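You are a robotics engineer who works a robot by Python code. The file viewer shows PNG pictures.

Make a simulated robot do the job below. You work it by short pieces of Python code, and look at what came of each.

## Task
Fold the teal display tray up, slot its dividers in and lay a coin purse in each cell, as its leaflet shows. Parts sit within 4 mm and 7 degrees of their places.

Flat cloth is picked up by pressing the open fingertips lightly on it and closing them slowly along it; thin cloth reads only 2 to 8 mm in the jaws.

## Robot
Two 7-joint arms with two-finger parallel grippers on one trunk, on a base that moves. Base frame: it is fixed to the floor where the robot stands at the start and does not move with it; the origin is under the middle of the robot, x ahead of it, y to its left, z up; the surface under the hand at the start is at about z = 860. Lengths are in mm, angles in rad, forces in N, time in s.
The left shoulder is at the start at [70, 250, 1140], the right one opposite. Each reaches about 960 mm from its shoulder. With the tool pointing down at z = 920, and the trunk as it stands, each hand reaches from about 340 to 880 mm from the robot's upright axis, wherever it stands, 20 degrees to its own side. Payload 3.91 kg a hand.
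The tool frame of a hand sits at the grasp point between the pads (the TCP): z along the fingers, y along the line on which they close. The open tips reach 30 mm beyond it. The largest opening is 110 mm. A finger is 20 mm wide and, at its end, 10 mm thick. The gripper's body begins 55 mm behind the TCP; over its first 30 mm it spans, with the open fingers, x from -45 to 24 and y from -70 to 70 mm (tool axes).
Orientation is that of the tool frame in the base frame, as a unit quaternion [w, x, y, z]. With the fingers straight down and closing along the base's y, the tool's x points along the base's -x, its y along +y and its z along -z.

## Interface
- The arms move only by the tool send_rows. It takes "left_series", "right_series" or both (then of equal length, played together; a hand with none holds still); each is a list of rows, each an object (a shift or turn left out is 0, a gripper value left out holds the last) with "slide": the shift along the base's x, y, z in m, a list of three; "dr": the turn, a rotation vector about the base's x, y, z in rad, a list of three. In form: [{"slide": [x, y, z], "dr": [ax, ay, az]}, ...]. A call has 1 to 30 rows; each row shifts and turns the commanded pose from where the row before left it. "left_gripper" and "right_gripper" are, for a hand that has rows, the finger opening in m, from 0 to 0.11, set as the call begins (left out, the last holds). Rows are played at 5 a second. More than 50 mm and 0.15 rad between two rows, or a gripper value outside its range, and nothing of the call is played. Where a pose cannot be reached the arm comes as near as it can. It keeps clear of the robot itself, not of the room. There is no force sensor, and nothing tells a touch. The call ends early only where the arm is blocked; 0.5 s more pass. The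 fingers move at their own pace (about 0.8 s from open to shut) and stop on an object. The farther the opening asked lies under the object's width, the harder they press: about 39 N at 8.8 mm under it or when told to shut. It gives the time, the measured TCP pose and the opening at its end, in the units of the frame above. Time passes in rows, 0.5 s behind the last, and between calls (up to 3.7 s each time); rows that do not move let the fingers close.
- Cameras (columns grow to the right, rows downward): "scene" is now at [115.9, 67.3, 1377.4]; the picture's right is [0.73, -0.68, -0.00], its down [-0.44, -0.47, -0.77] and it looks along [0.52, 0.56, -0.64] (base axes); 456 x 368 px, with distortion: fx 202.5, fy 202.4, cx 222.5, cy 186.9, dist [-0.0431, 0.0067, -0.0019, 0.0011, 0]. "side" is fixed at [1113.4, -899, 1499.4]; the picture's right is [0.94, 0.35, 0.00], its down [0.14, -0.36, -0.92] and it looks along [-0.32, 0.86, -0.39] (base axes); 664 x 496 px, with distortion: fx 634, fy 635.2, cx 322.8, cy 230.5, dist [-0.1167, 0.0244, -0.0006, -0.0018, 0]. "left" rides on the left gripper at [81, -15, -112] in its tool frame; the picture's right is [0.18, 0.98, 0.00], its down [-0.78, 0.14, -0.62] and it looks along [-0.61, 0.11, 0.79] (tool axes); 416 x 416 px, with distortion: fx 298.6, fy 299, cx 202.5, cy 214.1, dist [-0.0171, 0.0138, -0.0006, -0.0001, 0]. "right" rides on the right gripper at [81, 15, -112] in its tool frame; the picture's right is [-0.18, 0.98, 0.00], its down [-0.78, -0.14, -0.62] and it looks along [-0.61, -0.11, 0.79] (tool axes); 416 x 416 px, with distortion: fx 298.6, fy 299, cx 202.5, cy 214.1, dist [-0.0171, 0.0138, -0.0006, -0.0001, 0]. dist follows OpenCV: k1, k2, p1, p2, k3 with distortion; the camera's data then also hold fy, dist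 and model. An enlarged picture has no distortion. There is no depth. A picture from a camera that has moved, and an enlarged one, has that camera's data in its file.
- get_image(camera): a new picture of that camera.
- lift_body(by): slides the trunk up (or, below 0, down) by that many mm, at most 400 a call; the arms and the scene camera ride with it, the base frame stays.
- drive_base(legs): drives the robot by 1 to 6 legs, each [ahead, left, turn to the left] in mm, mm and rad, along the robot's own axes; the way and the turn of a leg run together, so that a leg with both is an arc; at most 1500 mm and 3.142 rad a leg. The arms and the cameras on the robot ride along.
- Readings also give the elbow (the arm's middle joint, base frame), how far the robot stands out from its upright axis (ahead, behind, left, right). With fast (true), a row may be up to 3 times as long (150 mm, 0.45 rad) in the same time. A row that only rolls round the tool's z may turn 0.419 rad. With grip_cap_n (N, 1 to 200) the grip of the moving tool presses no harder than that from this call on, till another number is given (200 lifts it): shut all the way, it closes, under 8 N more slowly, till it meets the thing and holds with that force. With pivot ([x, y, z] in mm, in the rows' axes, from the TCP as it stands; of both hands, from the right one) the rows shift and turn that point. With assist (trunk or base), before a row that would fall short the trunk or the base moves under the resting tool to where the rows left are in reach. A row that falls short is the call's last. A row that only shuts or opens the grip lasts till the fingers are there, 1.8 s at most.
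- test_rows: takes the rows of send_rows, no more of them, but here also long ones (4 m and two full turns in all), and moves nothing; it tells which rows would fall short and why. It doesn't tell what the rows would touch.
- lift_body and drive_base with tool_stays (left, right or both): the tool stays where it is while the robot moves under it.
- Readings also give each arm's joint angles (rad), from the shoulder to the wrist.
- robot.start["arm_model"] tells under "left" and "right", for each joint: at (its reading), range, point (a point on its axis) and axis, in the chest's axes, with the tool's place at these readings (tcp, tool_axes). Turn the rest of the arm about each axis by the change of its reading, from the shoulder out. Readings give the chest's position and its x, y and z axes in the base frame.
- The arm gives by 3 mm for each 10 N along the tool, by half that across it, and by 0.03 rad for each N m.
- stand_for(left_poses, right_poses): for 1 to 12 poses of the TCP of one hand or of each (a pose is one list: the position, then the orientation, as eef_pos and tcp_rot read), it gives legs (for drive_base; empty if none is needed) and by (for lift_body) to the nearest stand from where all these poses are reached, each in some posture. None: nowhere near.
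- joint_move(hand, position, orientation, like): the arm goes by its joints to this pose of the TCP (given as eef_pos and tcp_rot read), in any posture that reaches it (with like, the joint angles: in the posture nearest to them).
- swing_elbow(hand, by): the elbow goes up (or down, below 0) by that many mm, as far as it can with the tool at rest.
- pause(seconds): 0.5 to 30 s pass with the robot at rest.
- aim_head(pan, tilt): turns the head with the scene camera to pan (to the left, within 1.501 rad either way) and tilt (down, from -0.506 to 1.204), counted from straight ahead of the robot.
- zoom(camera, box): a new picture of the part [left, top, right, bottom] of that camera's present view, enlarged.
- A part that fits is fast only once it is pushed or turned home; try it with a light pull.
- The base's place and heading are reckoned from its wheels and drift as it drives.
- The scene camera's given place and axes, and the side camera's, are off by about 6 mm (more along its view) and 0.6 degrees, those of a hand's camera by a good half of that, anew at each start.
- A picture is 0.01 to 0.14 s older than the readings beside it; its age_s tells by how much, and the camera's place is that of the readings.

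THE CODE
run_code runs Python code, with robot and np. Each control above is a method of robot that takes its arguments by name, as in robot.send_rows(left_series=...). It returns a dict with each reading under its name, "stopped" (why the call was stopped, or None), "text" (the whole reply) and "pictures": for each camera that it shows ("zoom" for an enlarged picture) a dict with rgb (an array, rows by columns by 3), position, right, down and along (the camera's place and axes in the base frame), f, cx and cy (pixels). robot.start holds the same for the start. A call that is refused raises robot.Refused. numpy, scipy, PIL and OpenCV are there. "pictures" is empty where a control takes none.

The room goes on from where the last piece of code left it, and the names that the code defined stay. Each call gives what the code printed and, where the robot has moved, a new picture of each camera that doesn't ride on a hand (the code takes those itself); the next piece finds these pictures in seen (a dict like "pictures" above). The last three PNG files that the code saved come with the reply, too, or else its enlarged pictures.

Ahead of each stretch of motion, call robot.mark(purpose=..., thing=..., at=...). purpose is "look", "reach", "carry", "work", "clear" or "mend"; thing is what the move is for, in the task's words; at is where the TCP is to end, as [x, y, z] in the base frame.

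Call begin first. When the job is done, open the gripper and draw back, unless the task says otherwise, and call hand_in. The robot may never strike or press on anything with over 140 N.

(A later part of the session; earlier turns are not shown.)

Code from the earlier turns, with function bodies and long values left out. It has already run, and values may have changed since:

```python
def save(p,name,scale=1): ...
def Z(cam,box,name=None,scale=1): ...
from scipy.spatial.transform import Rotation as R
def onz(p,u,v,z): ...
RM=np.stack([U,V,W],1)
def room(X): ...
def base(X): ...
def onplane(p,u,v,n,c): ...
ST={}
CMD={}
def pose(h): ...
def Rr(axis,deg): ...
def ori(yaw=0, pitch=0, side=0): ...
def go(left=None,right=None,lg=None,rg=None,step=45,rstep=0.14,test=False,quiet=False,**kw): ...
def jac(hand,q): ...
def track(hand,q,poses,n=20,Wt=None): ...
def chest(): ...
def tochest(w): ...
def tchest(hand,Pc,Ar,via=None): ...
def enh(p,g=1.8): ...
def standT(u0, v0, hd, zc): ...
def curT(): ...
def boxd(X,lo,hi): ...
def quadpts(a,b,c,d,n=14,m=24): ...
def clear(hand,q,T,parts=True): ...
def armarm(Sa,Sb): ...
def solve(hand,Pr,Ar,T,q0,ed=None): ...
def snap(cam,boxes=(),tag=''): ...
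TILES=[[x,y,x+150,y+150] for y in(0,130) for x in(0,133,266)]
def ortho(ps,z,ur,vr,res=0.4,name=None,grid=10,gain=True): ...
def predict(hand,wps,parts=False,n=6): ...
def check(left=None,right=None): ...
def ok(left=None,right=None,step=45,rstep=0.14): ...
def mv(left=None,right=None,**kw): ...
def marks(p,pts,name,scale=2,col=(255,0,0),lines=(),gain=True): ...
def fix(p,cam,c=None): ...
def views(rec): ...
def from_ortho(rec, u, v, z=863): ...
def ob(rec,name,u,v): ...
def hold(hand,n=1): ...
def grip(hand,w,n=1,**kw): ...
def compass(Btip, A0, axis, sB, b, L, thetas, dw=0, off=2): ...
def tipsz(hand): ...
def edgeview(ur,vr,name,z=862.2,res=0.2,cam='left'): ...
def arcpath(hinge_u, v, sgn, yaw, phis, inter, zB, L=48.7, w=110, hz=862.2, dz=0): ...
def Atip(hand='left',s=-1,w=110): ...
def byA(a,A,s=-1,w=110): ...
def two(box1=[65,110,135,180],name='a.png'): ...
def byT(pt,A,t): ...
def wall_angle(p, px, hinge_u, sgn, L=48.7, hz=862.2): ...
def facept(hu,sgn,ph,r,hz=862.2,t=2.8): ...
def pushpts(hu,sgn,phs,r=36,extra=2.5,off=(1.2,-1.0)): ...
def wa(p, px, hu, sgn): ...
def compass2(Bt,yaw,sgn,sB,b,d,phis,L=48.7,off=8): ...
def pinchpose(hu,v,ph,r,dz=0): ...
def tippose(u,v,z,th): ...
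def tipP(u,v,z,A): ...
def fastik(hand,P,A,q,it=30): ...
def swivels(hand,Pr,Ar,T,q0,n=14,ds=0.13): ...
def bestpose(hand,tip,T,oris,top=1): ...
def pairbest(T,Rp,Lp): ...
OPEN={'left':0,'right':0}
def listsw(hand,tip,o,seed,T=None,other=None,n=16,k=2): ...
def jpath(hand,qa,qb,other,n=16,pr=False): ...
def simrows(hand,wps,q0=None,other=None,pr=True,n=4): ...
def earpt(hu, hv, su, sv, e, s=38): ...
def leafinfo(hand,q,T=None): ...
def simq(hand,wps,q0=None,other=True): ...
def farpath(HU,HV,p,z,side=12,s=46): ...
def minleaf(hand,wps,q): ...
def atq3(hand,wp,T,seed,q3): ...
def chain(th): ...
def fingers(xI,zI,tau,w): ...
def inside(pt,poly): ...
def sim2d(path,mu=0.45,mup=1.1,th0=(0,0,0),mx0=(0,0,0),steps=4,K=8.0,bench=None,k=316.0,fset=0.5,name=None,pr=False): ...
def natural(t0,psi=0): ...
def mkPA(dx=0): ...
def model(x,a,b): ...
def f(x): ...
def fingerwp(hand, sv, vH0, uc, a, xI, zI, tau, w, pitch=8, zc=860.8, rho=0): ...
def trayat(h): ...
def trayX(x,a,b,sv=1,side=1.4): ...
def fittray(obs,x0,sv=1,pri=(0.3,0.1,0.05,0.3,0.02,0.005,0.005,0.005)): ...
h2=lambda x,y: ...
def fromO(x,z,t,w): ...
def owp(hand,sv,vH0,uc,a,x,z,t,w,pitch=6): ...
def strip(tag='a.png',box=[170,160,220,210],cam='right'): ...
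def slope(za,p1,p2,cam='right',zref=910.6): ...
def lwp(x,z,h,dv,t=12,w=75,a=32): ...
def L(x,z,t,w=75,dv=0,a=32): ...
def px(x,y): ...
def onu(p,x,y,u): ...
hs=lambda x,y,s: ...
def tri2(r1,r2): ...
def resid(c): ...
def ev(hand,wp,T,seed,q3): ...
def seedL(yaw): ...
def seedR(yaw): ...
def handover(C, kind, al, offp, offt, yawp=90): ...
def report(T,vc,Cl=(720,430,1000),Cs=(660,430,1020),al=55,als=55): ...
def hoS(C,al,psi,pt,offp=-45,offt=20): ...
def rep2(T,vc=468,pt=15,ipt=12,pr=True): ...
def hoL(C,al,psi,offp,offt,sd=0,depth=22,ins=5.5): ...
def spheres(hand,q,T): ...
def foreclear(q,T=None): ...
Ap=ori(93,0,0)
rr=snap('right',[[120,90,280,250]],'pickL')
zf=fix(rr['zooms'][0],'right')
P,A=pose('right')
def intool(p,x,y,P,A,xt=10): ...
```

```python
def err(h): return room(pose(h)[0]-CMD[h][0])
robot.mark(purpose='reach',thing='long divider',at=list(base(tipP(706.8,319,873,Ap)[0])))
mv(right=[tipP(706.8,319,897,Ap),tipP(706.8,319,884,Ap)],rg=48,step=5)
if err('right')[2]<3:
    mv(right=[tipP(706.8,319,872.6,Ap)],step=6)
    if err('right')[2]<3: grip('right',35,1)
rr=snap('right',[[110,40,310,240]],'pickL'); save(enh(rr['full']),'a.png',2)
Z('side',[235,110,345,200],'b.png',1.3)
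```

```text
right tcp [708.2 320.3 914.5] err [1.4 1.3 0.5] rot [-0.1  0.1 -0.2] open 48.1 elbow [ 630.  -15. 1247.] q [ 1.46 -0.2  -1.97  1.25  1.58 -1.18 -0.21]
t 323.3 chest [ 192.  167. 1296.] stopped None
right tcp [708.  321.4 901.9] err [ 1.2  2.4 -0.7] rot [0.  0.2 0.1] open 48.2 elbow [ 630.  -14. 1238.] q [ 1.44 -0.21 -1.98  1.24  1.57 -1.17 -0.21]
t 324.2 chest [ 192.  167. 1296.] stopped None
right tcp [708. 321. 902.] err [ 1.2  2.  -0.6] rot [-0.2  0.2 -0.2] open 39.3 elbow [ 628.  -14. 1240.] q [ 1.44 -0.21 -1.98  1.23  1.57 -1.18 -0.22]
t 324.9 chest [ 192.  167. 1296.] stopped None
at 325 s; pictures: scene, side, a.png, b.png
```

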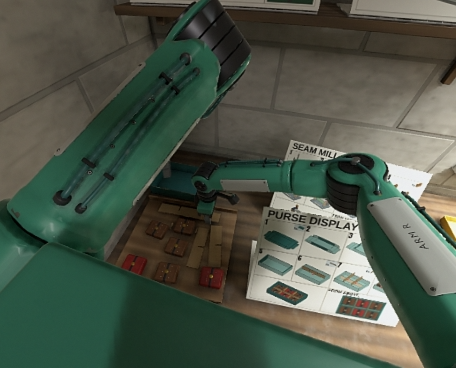

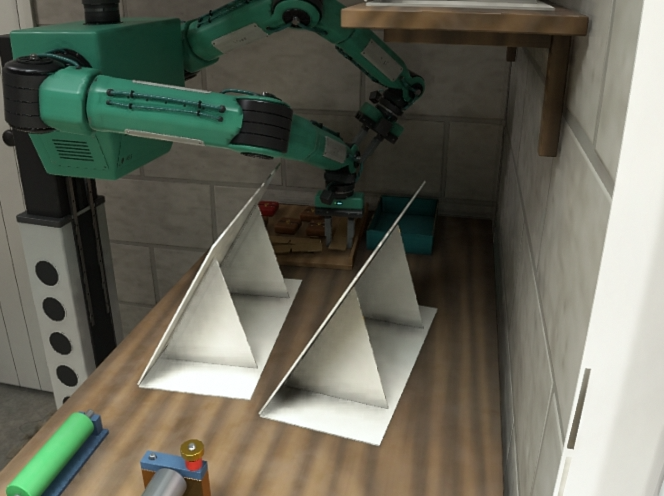

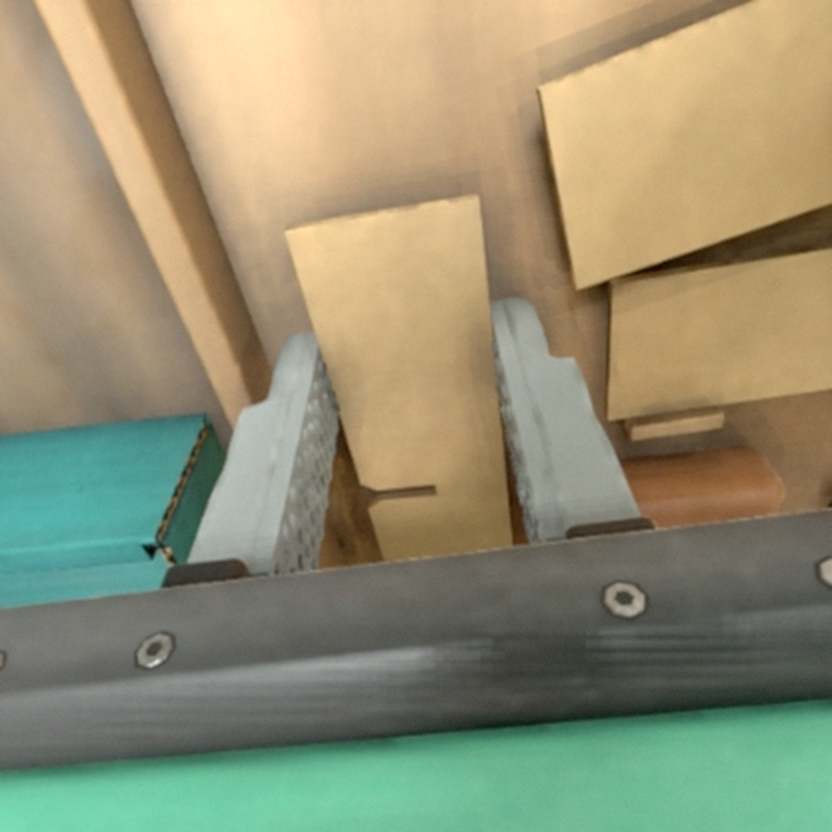

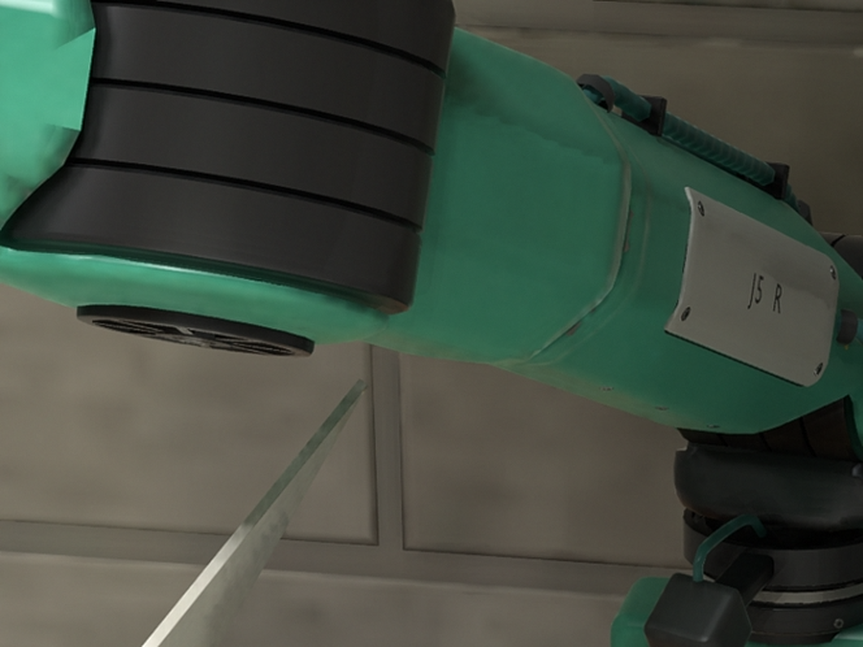

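```python
CL=(700,432,1010)
pL,tL=hoL(CL,55,24,-78.6,15,0,ins=7.6)
pLc=(pL[0]-np.array([0.8,2,0]),pL[1])
mid=hoL((700,415,965),25,14,-78.6,15,0,ins=7.6)[0]
wr=[(*tipP(706.8,319,905,Ap),16),mid,pLc]
OPEN['right']=40; simq('right',wr); check(None,wr)
robot.mark(purpose='carry',thing='long divider',at=list(base(pLc[0])))
mv(right=wr,step=30,rstep=0.12)
rl=snap('left',[[110,20,310,220]],'ho'); save(enh(rl['full']),'a.png',2)
rr=snap('right',[[110,40,310,240]],'ho'); save(enh(rr['full']),'b.png',2)
```

```text
[707. 319. 935.] [ 1.49 -0.19 -1.94  1.28  1.59 -1.21 -0.21] el [ 633.  -20. 1256.] L1 41(7) L2 176(37) {} aa 74
   [710. 336. 985.] [ 1.67 -0.21 -2.03  1.54  1.2  -1.07  0.06] el [ 633.  -14. 1324.] L1 62(7) L2 212(37) {} aa 74
   [ 714.  351. 1023.] [ 1.73 -0.22 -2.14  1.74  0.52 -1.12  0.46] el [ 631.  -10. 1344.] L1 54(7) L2 215(37) {} aa 82
right q_end [ 1.72 -0.21 -2.13  1.74  0.51 -1.12  0.45] {'leaf': 24}
arm-arm 73
right tcp [ 714.5  353.4 1023.3] err [0.  2.7 0.5] rot [ 0.2 -0.1  0.1] open 39.3 elbow [ 634.  -23. 1327.] q [ 1.65 -0.19 -2.09  1.74  0.47 -1.16  0.39]
t 327.7 chest [ 190.  166. 1305.] stopped None
at 328 s; pictures: scene, side, a.png, b.png
```

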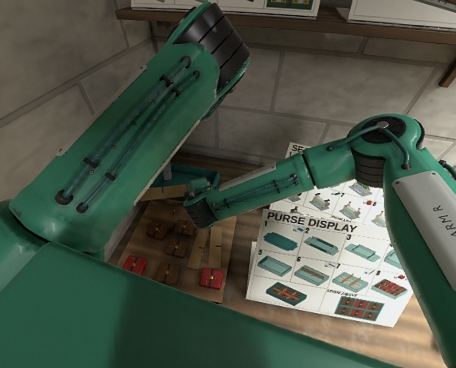

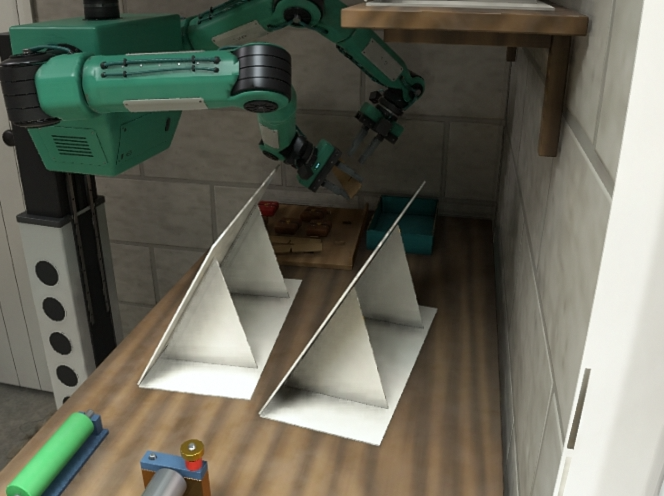

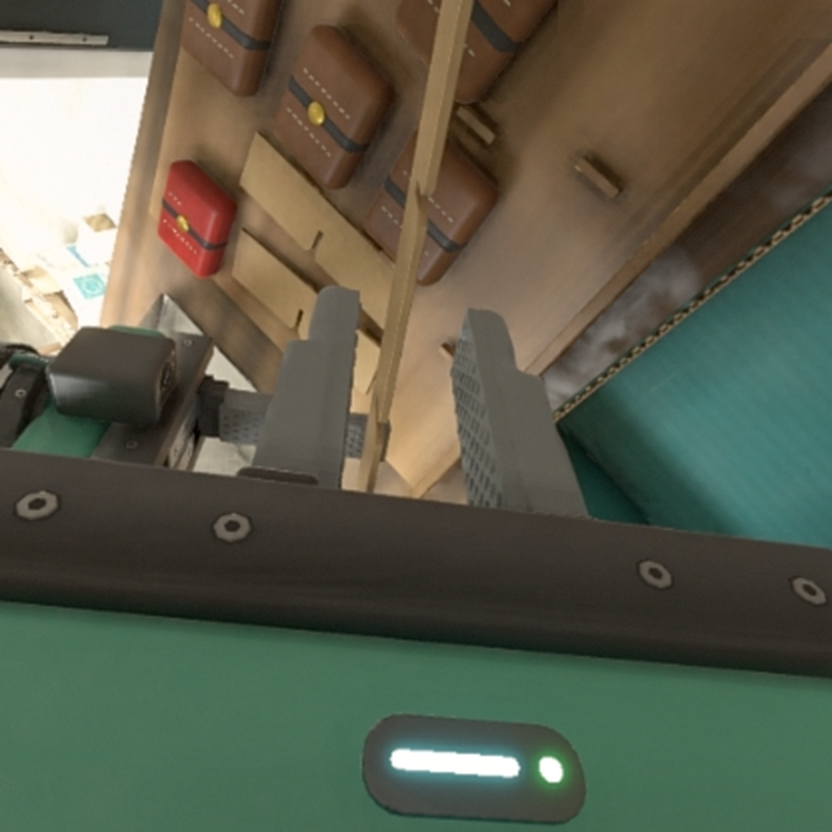

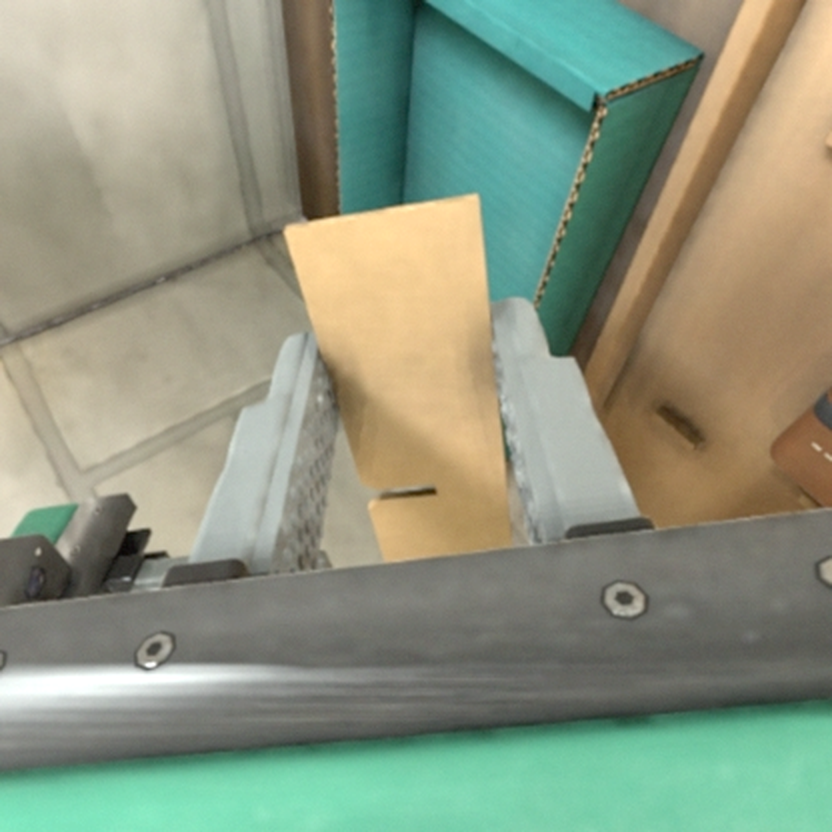

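```python
def held_long():
    P,A=pose('right'); P=room(P); A=RM.T@A
    Rd=A@ori(90,0,0).T; w_,e,n=Rd.T
    return P+e*78.6-n*(30-7.6),Rd
Cd,Rd=held_long(); w_,e,n=Rd.T; print(Cd.round(1))
zf=fix(rl['zooms'][0],'left')
lines=[base(np.array([Cd+w_*20+n*s*1.4+e*t for t in np.linspace(-118,118,20)])) for s in(-1,1)]
pts=[base(Cd+w_*20+e*t) for t in (35.5,45.3,-35.5,-45.3)]
marks(zf,pts,'a.png',2,lines=lines)
Pl,Al=pose('left'); print('divider in left tool',(Al.T@(base(Cd)-Pl)).round(1), np.degrees(R.from_matrix((RM@Rd@ori(-90,-90,0)).T@Al).as_rotvec()).round(2))
```

```text
[ 699.2  432.7 1010.6]
divider in left tool [-16.5   0.4  78.2] [0.46 0.02 0.01]
at 328 s; pictures: a.png
```

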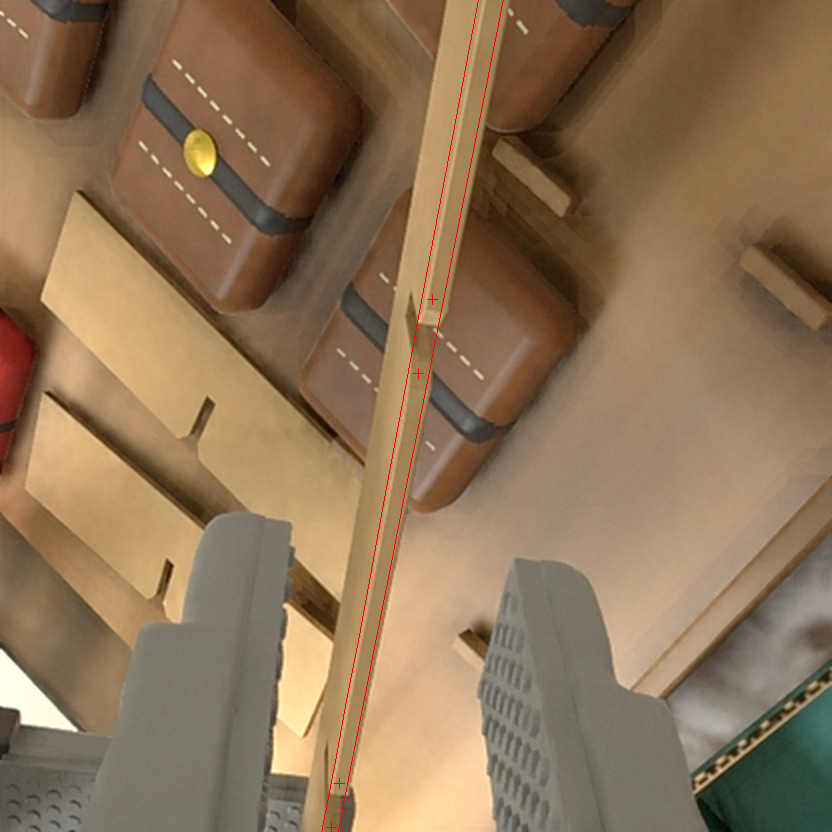

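```python
Pc,Ac=CMD['left']; tgt=(room(Pc+Al@np.array([0,0.4,50.2])),RM.T@Ac)
robot.mark(purpose='reach',thing='long divider',at=list(base(tgt[0])))
mv(left=[tgt],step=17)
Pl,Al=pose('left'); print('divider in left tool',(Al.T@(base(Cd)-Pl)).round(1), np.degrees(R.from_matrix((RM@Rd@ori(-90,-90,0)).T@Al).as_rotvec()).round(2))
rl=snap('left',[[110,20,310,220]],'ho'); save(enh(rl['zooms'][0]),'a.png',2)
```

```text
left tcp [ 706.4  453.  1034.5] err [-2.2  0.7  1.8] rot [-0.1  0.2  0.1] open 26.2 elbow [ 628.  267. 1425.] q [ 1.93 -0.34  2.4   1.67  0.9   1.42  1.14]
t 328.7 chest [ 190.  166. 1305.] stopped None
divider in left tool [-15.6   1.6  28.1] [ 0.41 -0.07  0.04]
at 329 s; pictures: scene, side, a.png
```

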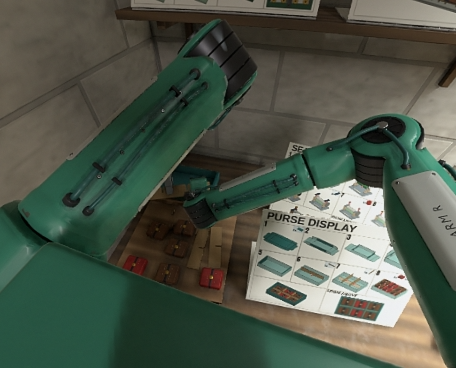

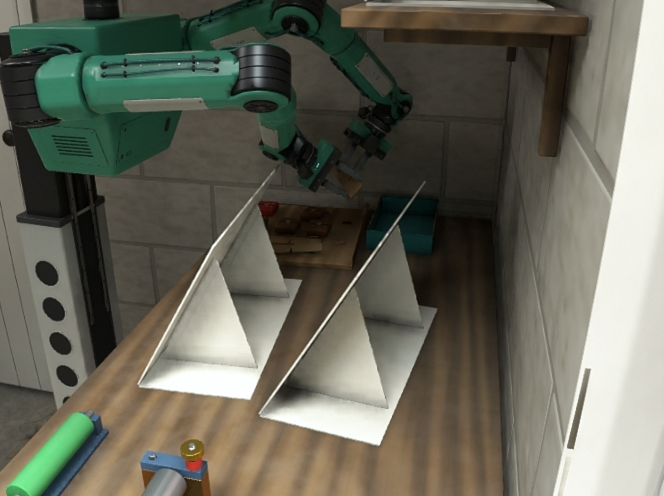

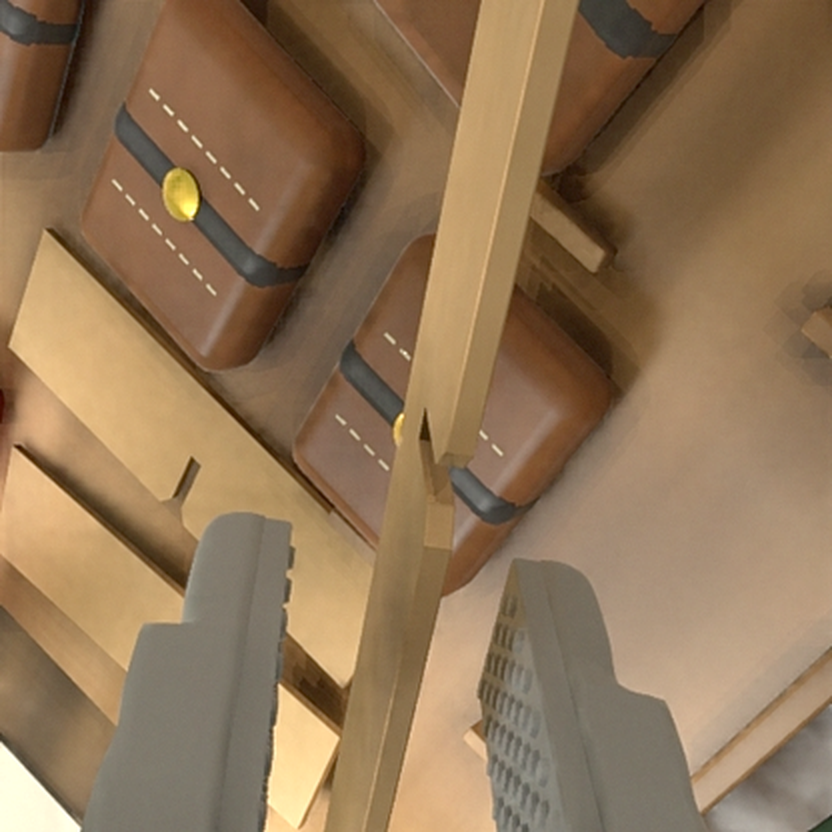

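```python
grip('left',0,1)
grip('right',54,1)
rl=snap('left',[[110,20,310,220],[170,0,330,100]],'held'); save(enh(rl['zooms'][0]),'a.png',2)
rr=snap('right',[[110,80,290,260]],'held'); save(enh(rr['zooms'][0]),'b.png',2)
zsc=Z('scene',[150,170,220,225]); save(enh(zsc),'c.png',2)
```

```text
left tcp [ 706.9  452.9 1033.1] err [-1.7  0.6  0.4] rot [-0.5  0.7  0.2] open 2.0 elbow [ 626.  267. 1421.] q [ 1.92 -0.33  2.4   1.66  0.9   1.42  1.14]
t 330.2 chest [ 190.  166. 1305.] stopped None
right tcp [ 714.8  352.6 1024.2] err [0.3 1.9 1.4] rot [-0.1 -0.3  0.1] open 53.9 elbow [ 632.  -22. 1326.] q [ 1.65 -0.19 -2.09  1.74  0.47 -1.17  0.39]
t 330.8 chest [ 190.  166. 1305.] stopped None
at 331 s; pictures: scene, side, a.png, b.png, c.png
```

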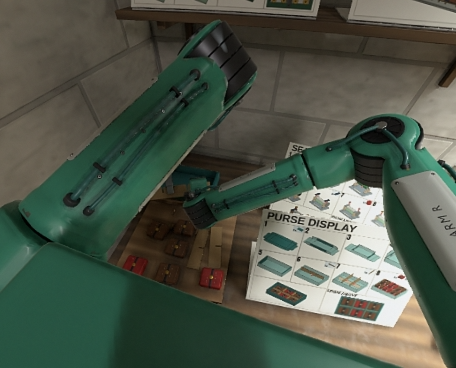

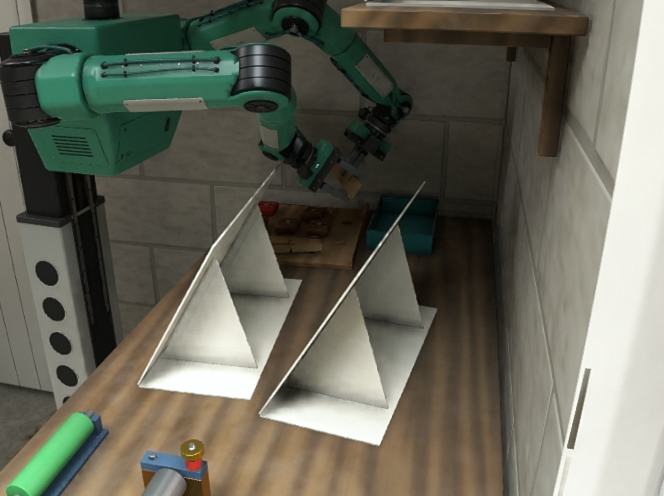

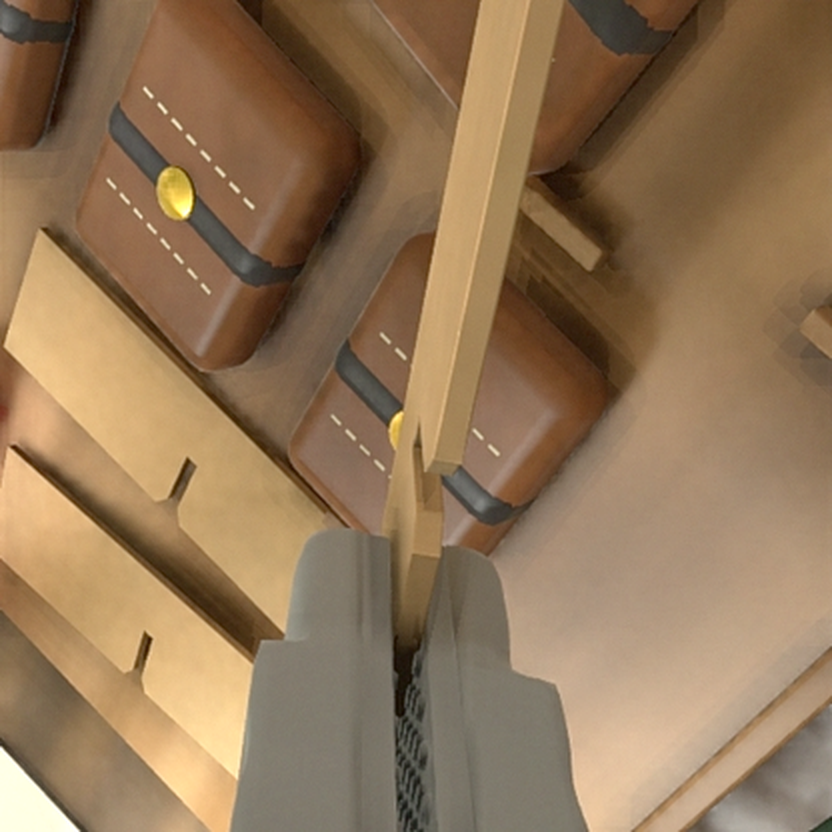

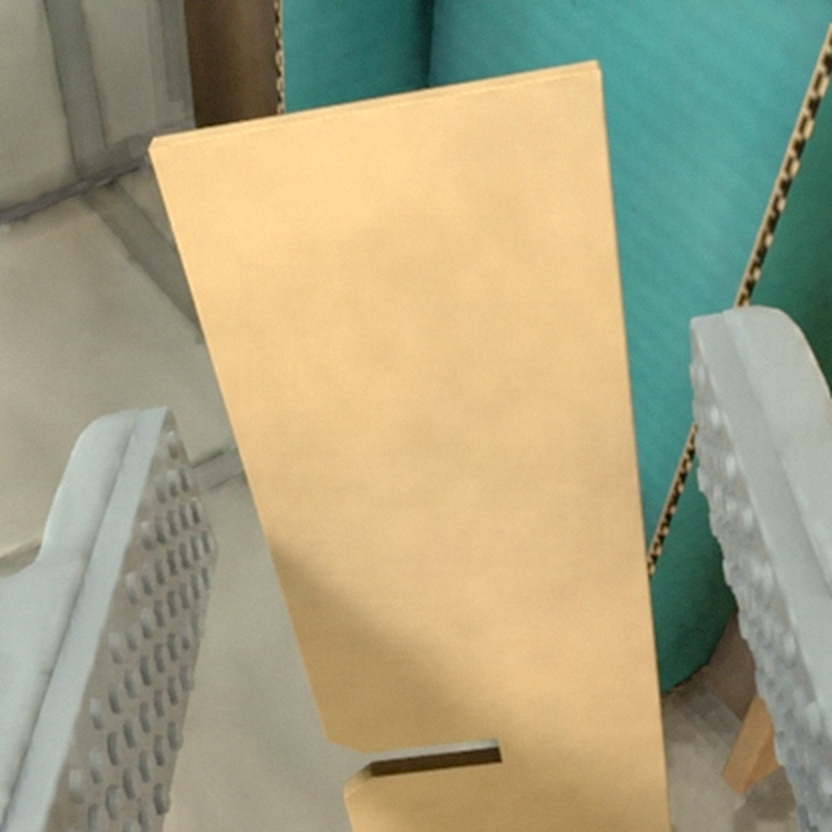

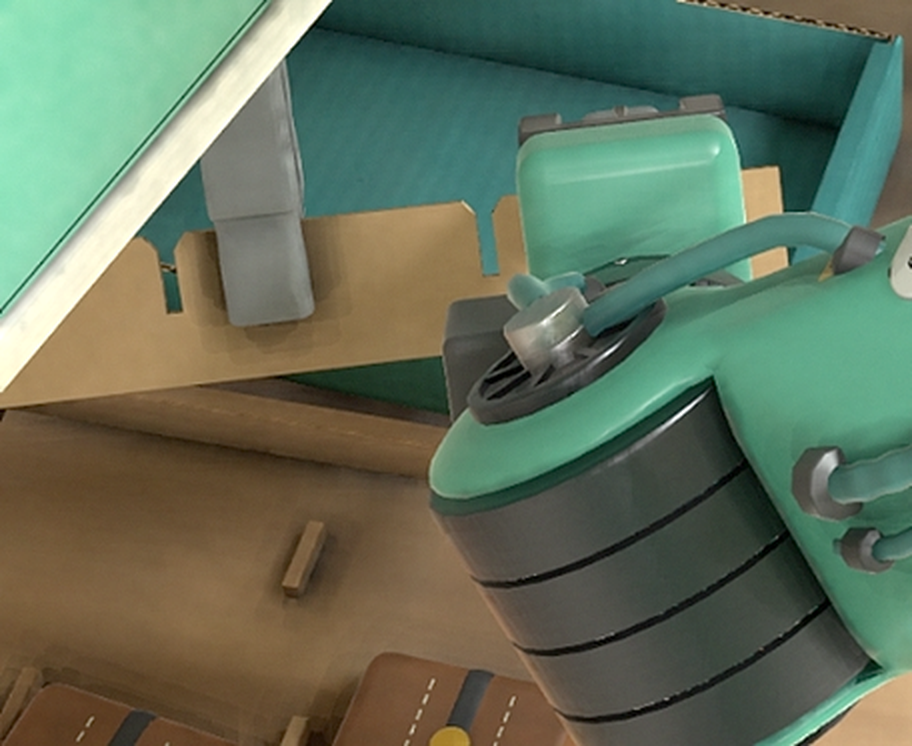

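```python
def inplane(p,xy,hand='left',s=2,off=1.4,PA=None):
    P,A=PA or pose(hand); y=A[:,1]; sg=np.sign((p['position']-P)@y)
    X=onplane(p,*hs(*xy,s),y,y@P+sg*off); return (A.T@(X-P))
zr=fix(rr['zooms'][0],'right'); zs_=fix(zsc,'scene'); zl=fix(rl['zooms'][0],'left')
for k,x in (('end top',(149,151)),('end bot',(602,70)),('top edge at chamfer',(327,738)),('slot end a',(499,741)),('slot end b',(501,763)),('bottom',(668,832))): print('R',k,inplane(zr,x).round(1))
for k,x in (('slot2 end',(174,312)),('slot1 end',(491,275)),('bottom L',(0,408)),('bottom R',(440,357)),('end top',(778,166)),('ch1a',(463,201)),('ch2b',(184,232)),('tipL',(231,324)),('tipR',(314,317))): print('S',k,inplane(zs_,x,off=(1.4 if 'tip' not in k else 9)).round(1))
for k,x in (('slot2 end',(417,418)),('chamfer far',(434,461)),('chamfer near',(414,555)),('top edge',(524,0)),('bot edge',(480,0))): print('L',k,inplane(zl,x).round(1))
```

```text
R end top [-134.7   -1.4    5.9]
R end bot [-134.6   -1.4   46.3]
R top edge at chamfer [-62.2  -1.4   5.6]
R slot end a [-58.2  -1.4  26. ]
R slot end b [-54.5  -1.4  25.7]
R bottom [-38.6  -1.4  45. ]
S slot2 end [26.5 -1.4 27.6]
S slot1 end [-54.5  -1.4  28.3]
S bottom L [73.4 -1.4 47.1]
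S bottom R [-38.6  -1.4  48.6]
S end top [-132.3   -1.4    8.6]
S ch1a [-50.   -1.4   7.8]
S ch2b [20.7 -1.4  7.1]
S tipL [11.7 -9.  30.8]
S tipR [-9.1 -9.  31.7]
L slot2 end [25.2 -1.4 25.8]
L chamfer far [30.6 -1.4  0.8]
L chamfer near [20.6 -1.4  0.9]
L top edge [67.2 -1.4  5.7]
L bot edge [63.5 -1.4 47.9]
at 331 s; pictures: none, as the robot has not moved
```

```python
for k,x,z in (('far wall top in',(700,3),906.5),('far wall top in',(890,39),906.5),('floor far R',(841,127),862.2),('floor far',(320,30),862.2),('strip far in',(868,45),909)): print('S',k,room(onz(zs_,*h2(*x),z)).round(1))
zt=Z('side',[360,185,445,260]); save(enh(zt),'a.png',1.8)
zr2=Z('right',[150,0,370,200]); save(enh(zr2),'b.png',2)
zl2=Z('left',[260,70,416,280]); save(enh(zl2),'c.png',2)
```

```text
S far wall top in [927.2 413.  906.5]
S far wall top in [926.8 345.1 906.5]
S floor far R [923.1 362.3 862.2]
S floor far [922.1 559.3 862.2]
S strip far in [919.6 350.9 909. ]
at 331 s; pictures: a.png, b.png, c.png
```

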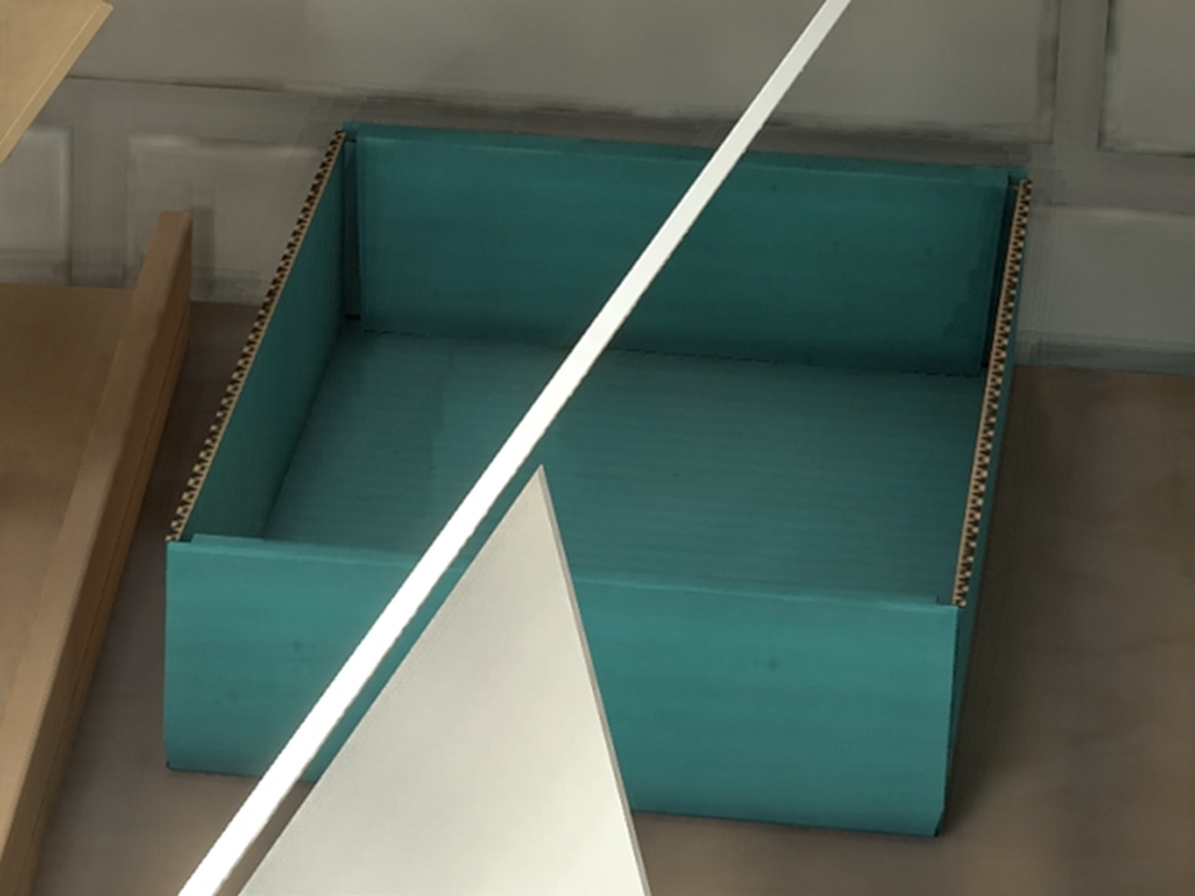

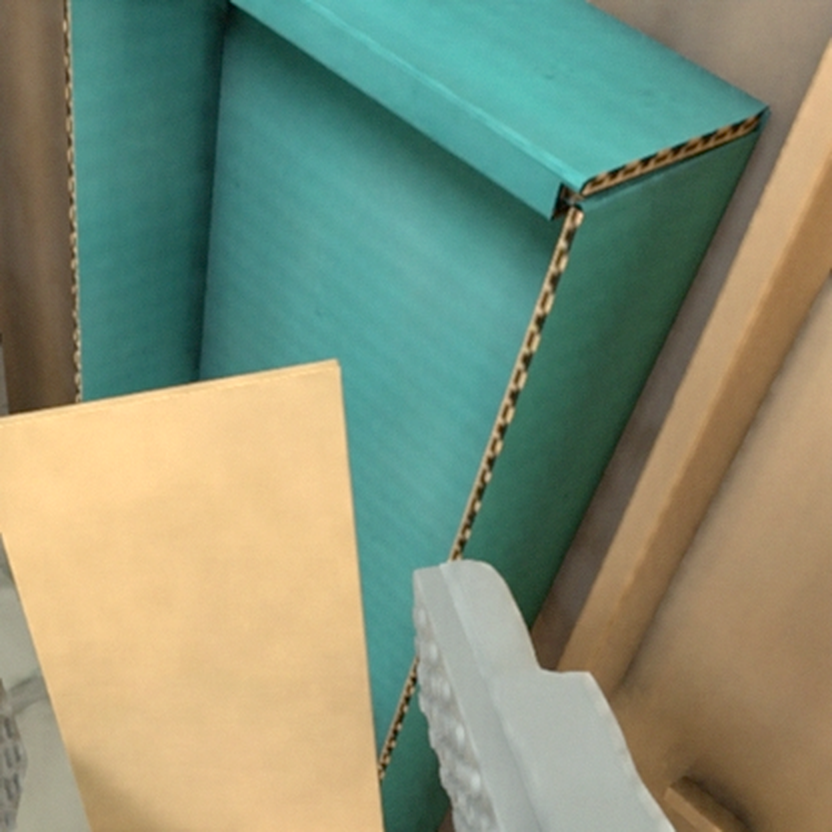

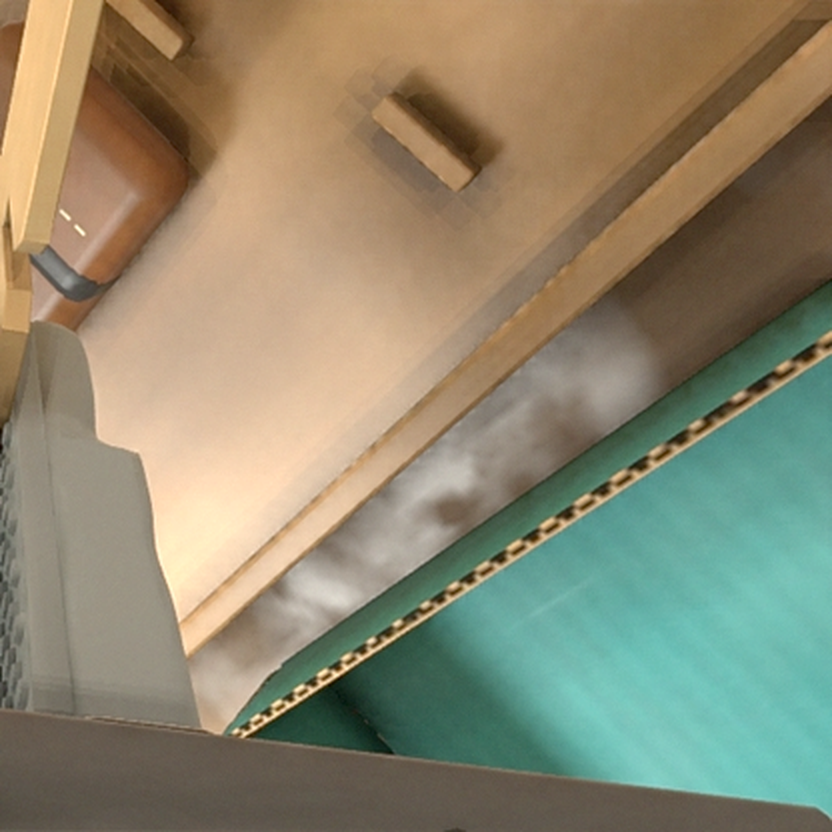

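```python
zr2f=fix(zr2,'right'); zl2f=fix(zl2,'left')
for k,x,z in (('bot',(832,282),860),('bot',(283,663),860),('top in',(832,348),906.5),('top in',(240,738),906.5)): print('L',k,room(onz(zl2f,*h2(*x),z)).round(1))
for k,x,z in (('bot',(765,122),860),('bot',(530,645),860),('top in',(565,208),906.5),('top in',(447,560),906.5),('far floor',(222,20),862.2),('far floor',(200,378),862.2),('far top in',(72,0),906.5),('far top in',(81,400),906.5),('strip in',(553,218),908.5),('strip in',(230,0),908.5)): print('R',k,room(onz(zr2f,*h2(*x),z)).round(1))
Pc,Ac=CMD['right']; Pr_=room(Pc); Ar_=RM.T@Ac
AS1=Rr([0,0,1],2)@ori(0,10,0)
wr=[(Pr_-Ar_[:,2]*30,Ar_),(np.array([655,325,1035.]),Rr([0,0,1],15)@ori(55,32,0)),tipP(620,322,975,AS1)]
AI=Rr([0,0,1],0.3)@ori(-90,0,0)@Rr([0,1,0],-0.5)
Pl_=room(CMD['left'][0]); Al_=RM.T@CMD['left'][1]
def insL(u,v,zb,A=None):
    A=AI if A is None else A
    return byT([u,v,zb],A,[-15.6,0,46.6])
wl=[(Pl_,Al_),(np.array([770,472,1020.]),Rr([0,0,1],12)@ori(-90,-18,0)),insL(851,468,925)]
OPEN['left']=3; OPEN['right']=54
print(AI@np.array([np.cos(np.radians(0.5)),0,-np.sin(np.radians(0.5))]))
simq('left',wl+[insL(851,468,862)]); simq('right',wr); check(wl,wr)
```

```text
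L bot [771.9 493.4 860. ]
L bot [772.6 338.5 860. ]
L top in [772.2 495.6 906.5]
L top in [773.4 348.3 906.5]
R bot [773.3 341.9 860. ]
R bot [770.8 481.1 860. ]
R top in [776.3 346.1 906.5]
R top in [775.5 427.1 906.5]
R far floor [928.2 383.4 862.2]
R far floor [925.8 491.7 862.2]
R far top in [931.4 371.9 906.5]
R far top in [932.2 487.3 906.5]
R strip in [776.6 347.4 908.5]
R strip in [867.9 348.4 908.5]
[-0.01  1.   -0.  ]
   [ 709.  452. 1033.] [ 1.91 -0.33  2.4   1.64  0.9   1.42  1.15] el [ 630.  269. 1420.] L1 248(3) L2 345(31) {'side': 35} aa 53
   [ 770.  472. 1020.] [ 1.91 -0.35  2.38  1.58  0.96  1.17  0.99] el [ 627.  262. 1419.] L1 246(3) L2 341(31) {'side': 28} aa 80
   [851. 484. 971.] [ 1.85 -0.28  2.44  1.46  1.12  0.86  0.75] el [ 643.  289. 1397.] L1 236(3) L2 331(7) {'side': 18} aa 92
   [851. 484. 908.] [ 1.73 -0.24  2.47  1.38  1.15  0.8   0.75] el [ 655.  301. 1353.] L1 207(3) L2 317(7) {'side': 18} aa 81
   [ 692.  341. 1040.] [ 1.67 -0.17 -2.07  1.82  0.49 -1.21  0.41] el [ 635.  -31. 1336.] L1 41(37) L2 235(37) {} aa 66
   [ 655.  325. 1035.] [ 1.51 -0.1  -1.81  1.79  0.89 -1.4   0.74] el [ 637.  -54. 1275.] L1 64(7) L2 225(3) {} aa 85
   [ 615.  322. 1005.] [ 1.22 -0.12 -1.57  1.67  1.05 -1.67  1.66] el [ 614.  -48. 1169.] L1 -22(3) L2 195(3) {} aa 79
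left q_end [ 1.85 -0.28  2.44  1.46  1.12  0.86  0.75] {'side': 18}
right q_end [ 1.22 -0.12 -1.57  1.67  1.06 -1.66  1.66] {'leaf': -21}
arm-arm 54
at 331 s; pictures: none, as the robot has not moved
```

```python
wr=[(Pr_-Ar_[:,2]*32,Ar_),(Pr_-Ar_[:,2]*38+[0,-8,0],Ar_),(Pr_-Ar_[:,2]*40+[0,-12,0],Ar_)]
wl=[(Pl_,Al_),(np.array([775,472,1015.]),Rr([0,0,1],12)@ori(-90,-17,0)),insL(852,468,915)]
check(wl,wr)
robot.mark(purpose='carry',thing='long divider',at=list(base(insL(852,468,862)[0])))
mv(left=wl,right=wr,step=30,rstep=0.12)
rl=snap('left',TILES[:3]+[[130,100,280,250]],'hoverL'); save(enh(rl['full']),'a.png',2)
zt=Z('side',[360,165,445,260]); save(enh(zt),'b.png',1.8)
zsc=Z('scene',[150,150,225,210]); save(enh(zsc),'c.png',2)
```

```text
left q_end [ 1.83 -0.27  2.44  1.45  1.12  0.85  0.75] {'side': 18}
right q_end [ 1.69 -0.14 -2.07  1.88  0.48 -1.23  0.42] {'leaf': 25}
arm-arm 54
left tcp [849.6 483.8 960. ] err [-2.3 -0.2 -1.5] rot [ 0.2  0.2 -0.1] open 2.0 elbow [ 643.  288. 1396.] q [ 1.84 -0.28  2.45  1.48  1.13  0.84  0.73]
right tcp [ 684.6  327.5 1045.3] err [ 0.1  2.1 -0.5] rot [-0.1 -0.2 -0. ] open 53.9 elbow [ 633.  -43. 1341.] q [ 1.69 -0.14 -2.06  1.89  0.47 -1.25  0.42]
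t 333.3 chest [ 192.  166. 1304.] stopped None
at 333 s; pictures: scene, side, a.png, b.png, c.png
```

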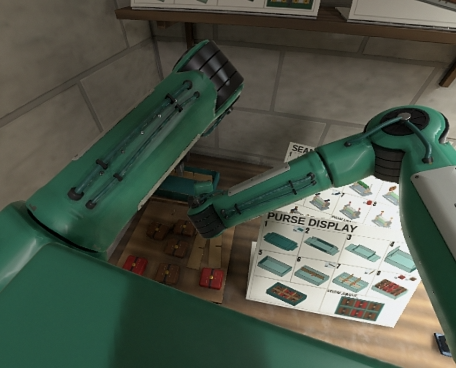

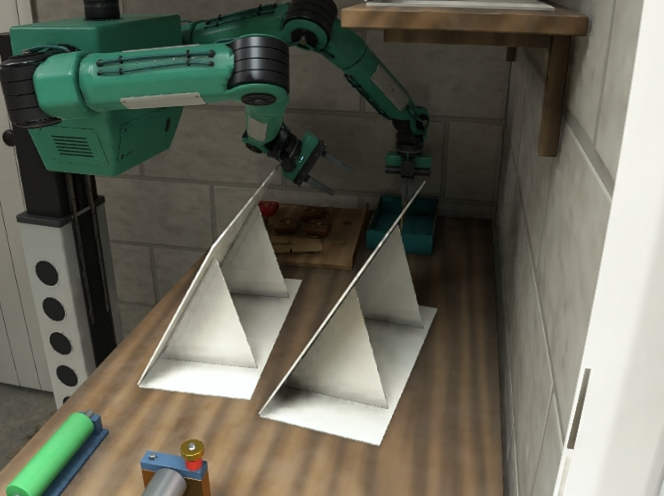

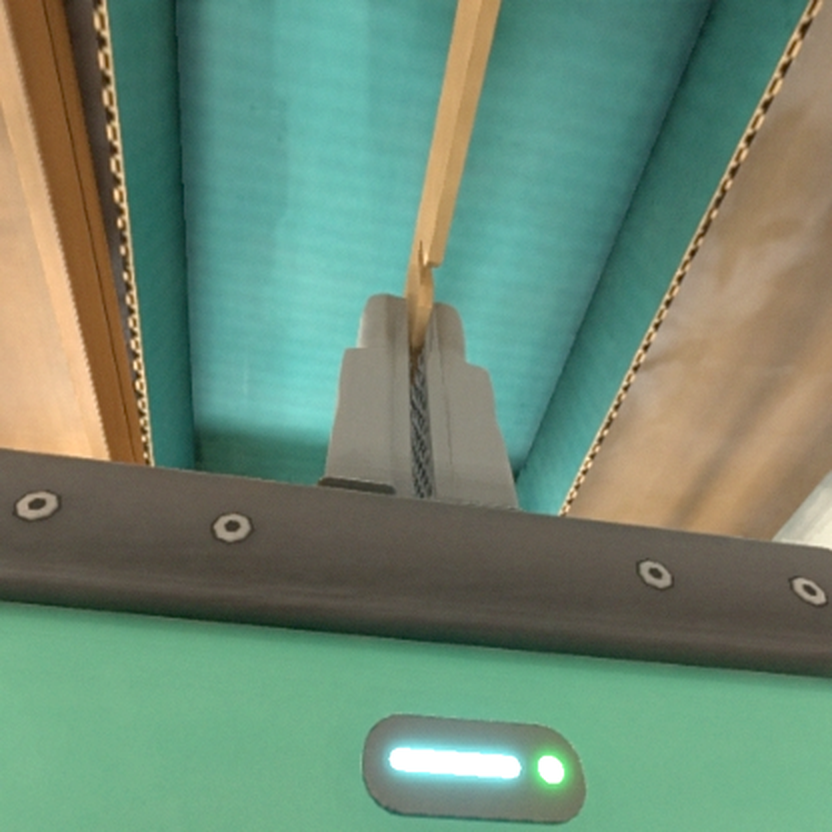

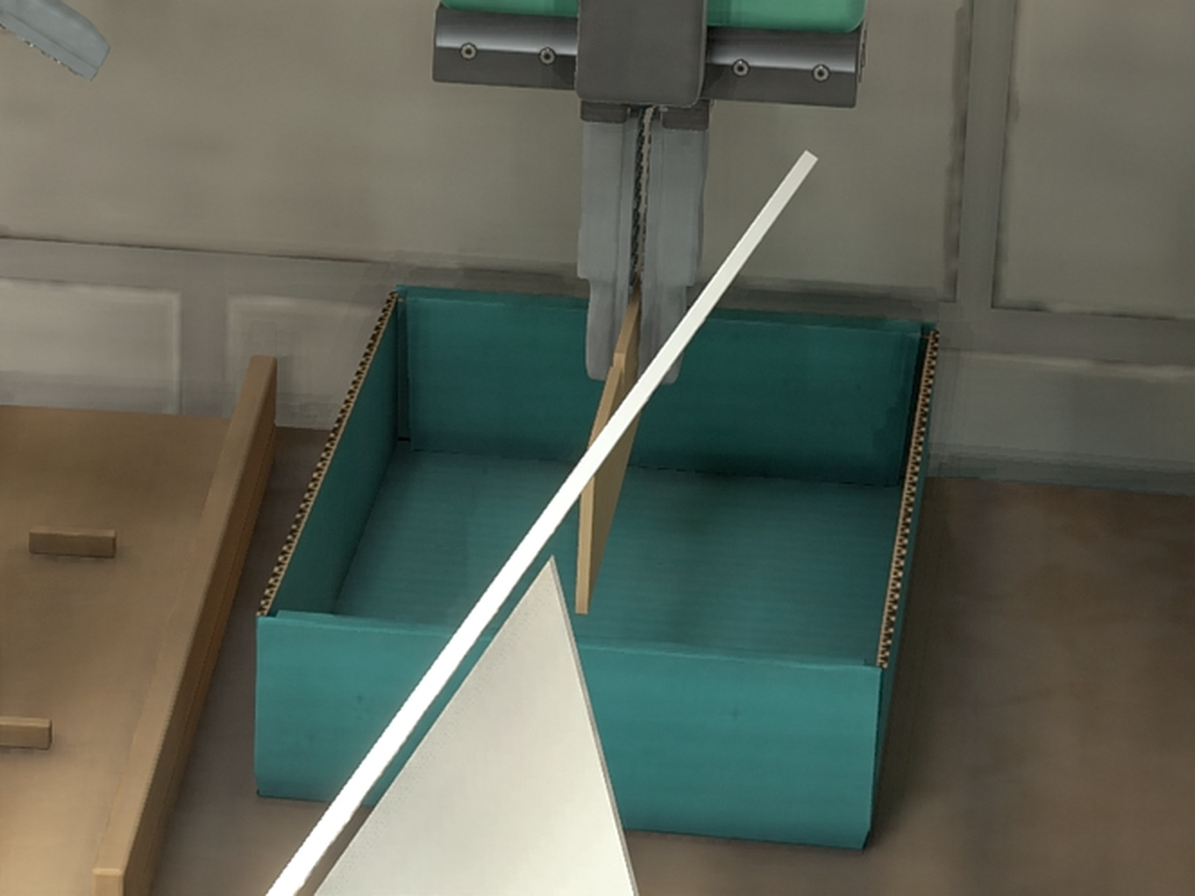

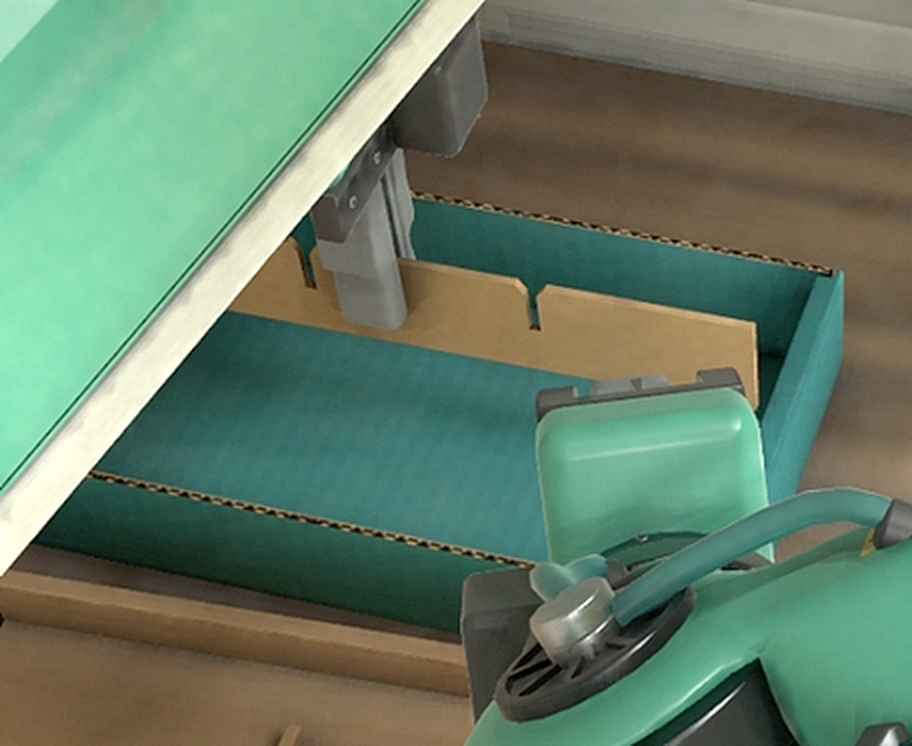

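```python
zsc=Z('scene',[203,168,227,190]); save(enh(zsc),'a.png',2)
rr=snap('right',[],'hoverL'); save(enh(rr['full']),'b.png',2)
zt=Z('side',[390,200,420,240]); save(enh(zt),'c.png',1.8)
plf=fix(rl['full'],'left')
for k,x,z in (('near floor',(176,0),862.2),('near floor',(193,465),862.2),('far floor',(713,0),862.2),('far floor',(520,470),862.2),('near top in',(107,0),906.5),('near top in',(155,464),906.5),('far top in',(806,0),906.5),('far top in',(558,516),906.5)): print('L',k,room(onz(plf,*h2(*x),z)).round(1))
P,A=pose('left'); print([room(P+A@np.array(t)).round(1) for t in ([-134.2,0,47.6],[103,0,45.6])])
```

```text
L near floor [771.9 538.3 862.2]
L near floor [769.3 356.4 862.2]
L far floor [923.3 565.5 862.2]
L far floor [922.3 380.4 862.2]
L near top in [769.7 540.2 906.5]
L near top in [769.1 397.5 906.5]
L far top in [925.2 568.  906.5]
L far top in [926.2 397.  906.5]
[array([849.8, 349.3, 913.1]), array([849.2, 586.5, 913.8])]
at 333 s; pictures: a.png, b.png, c.png
```

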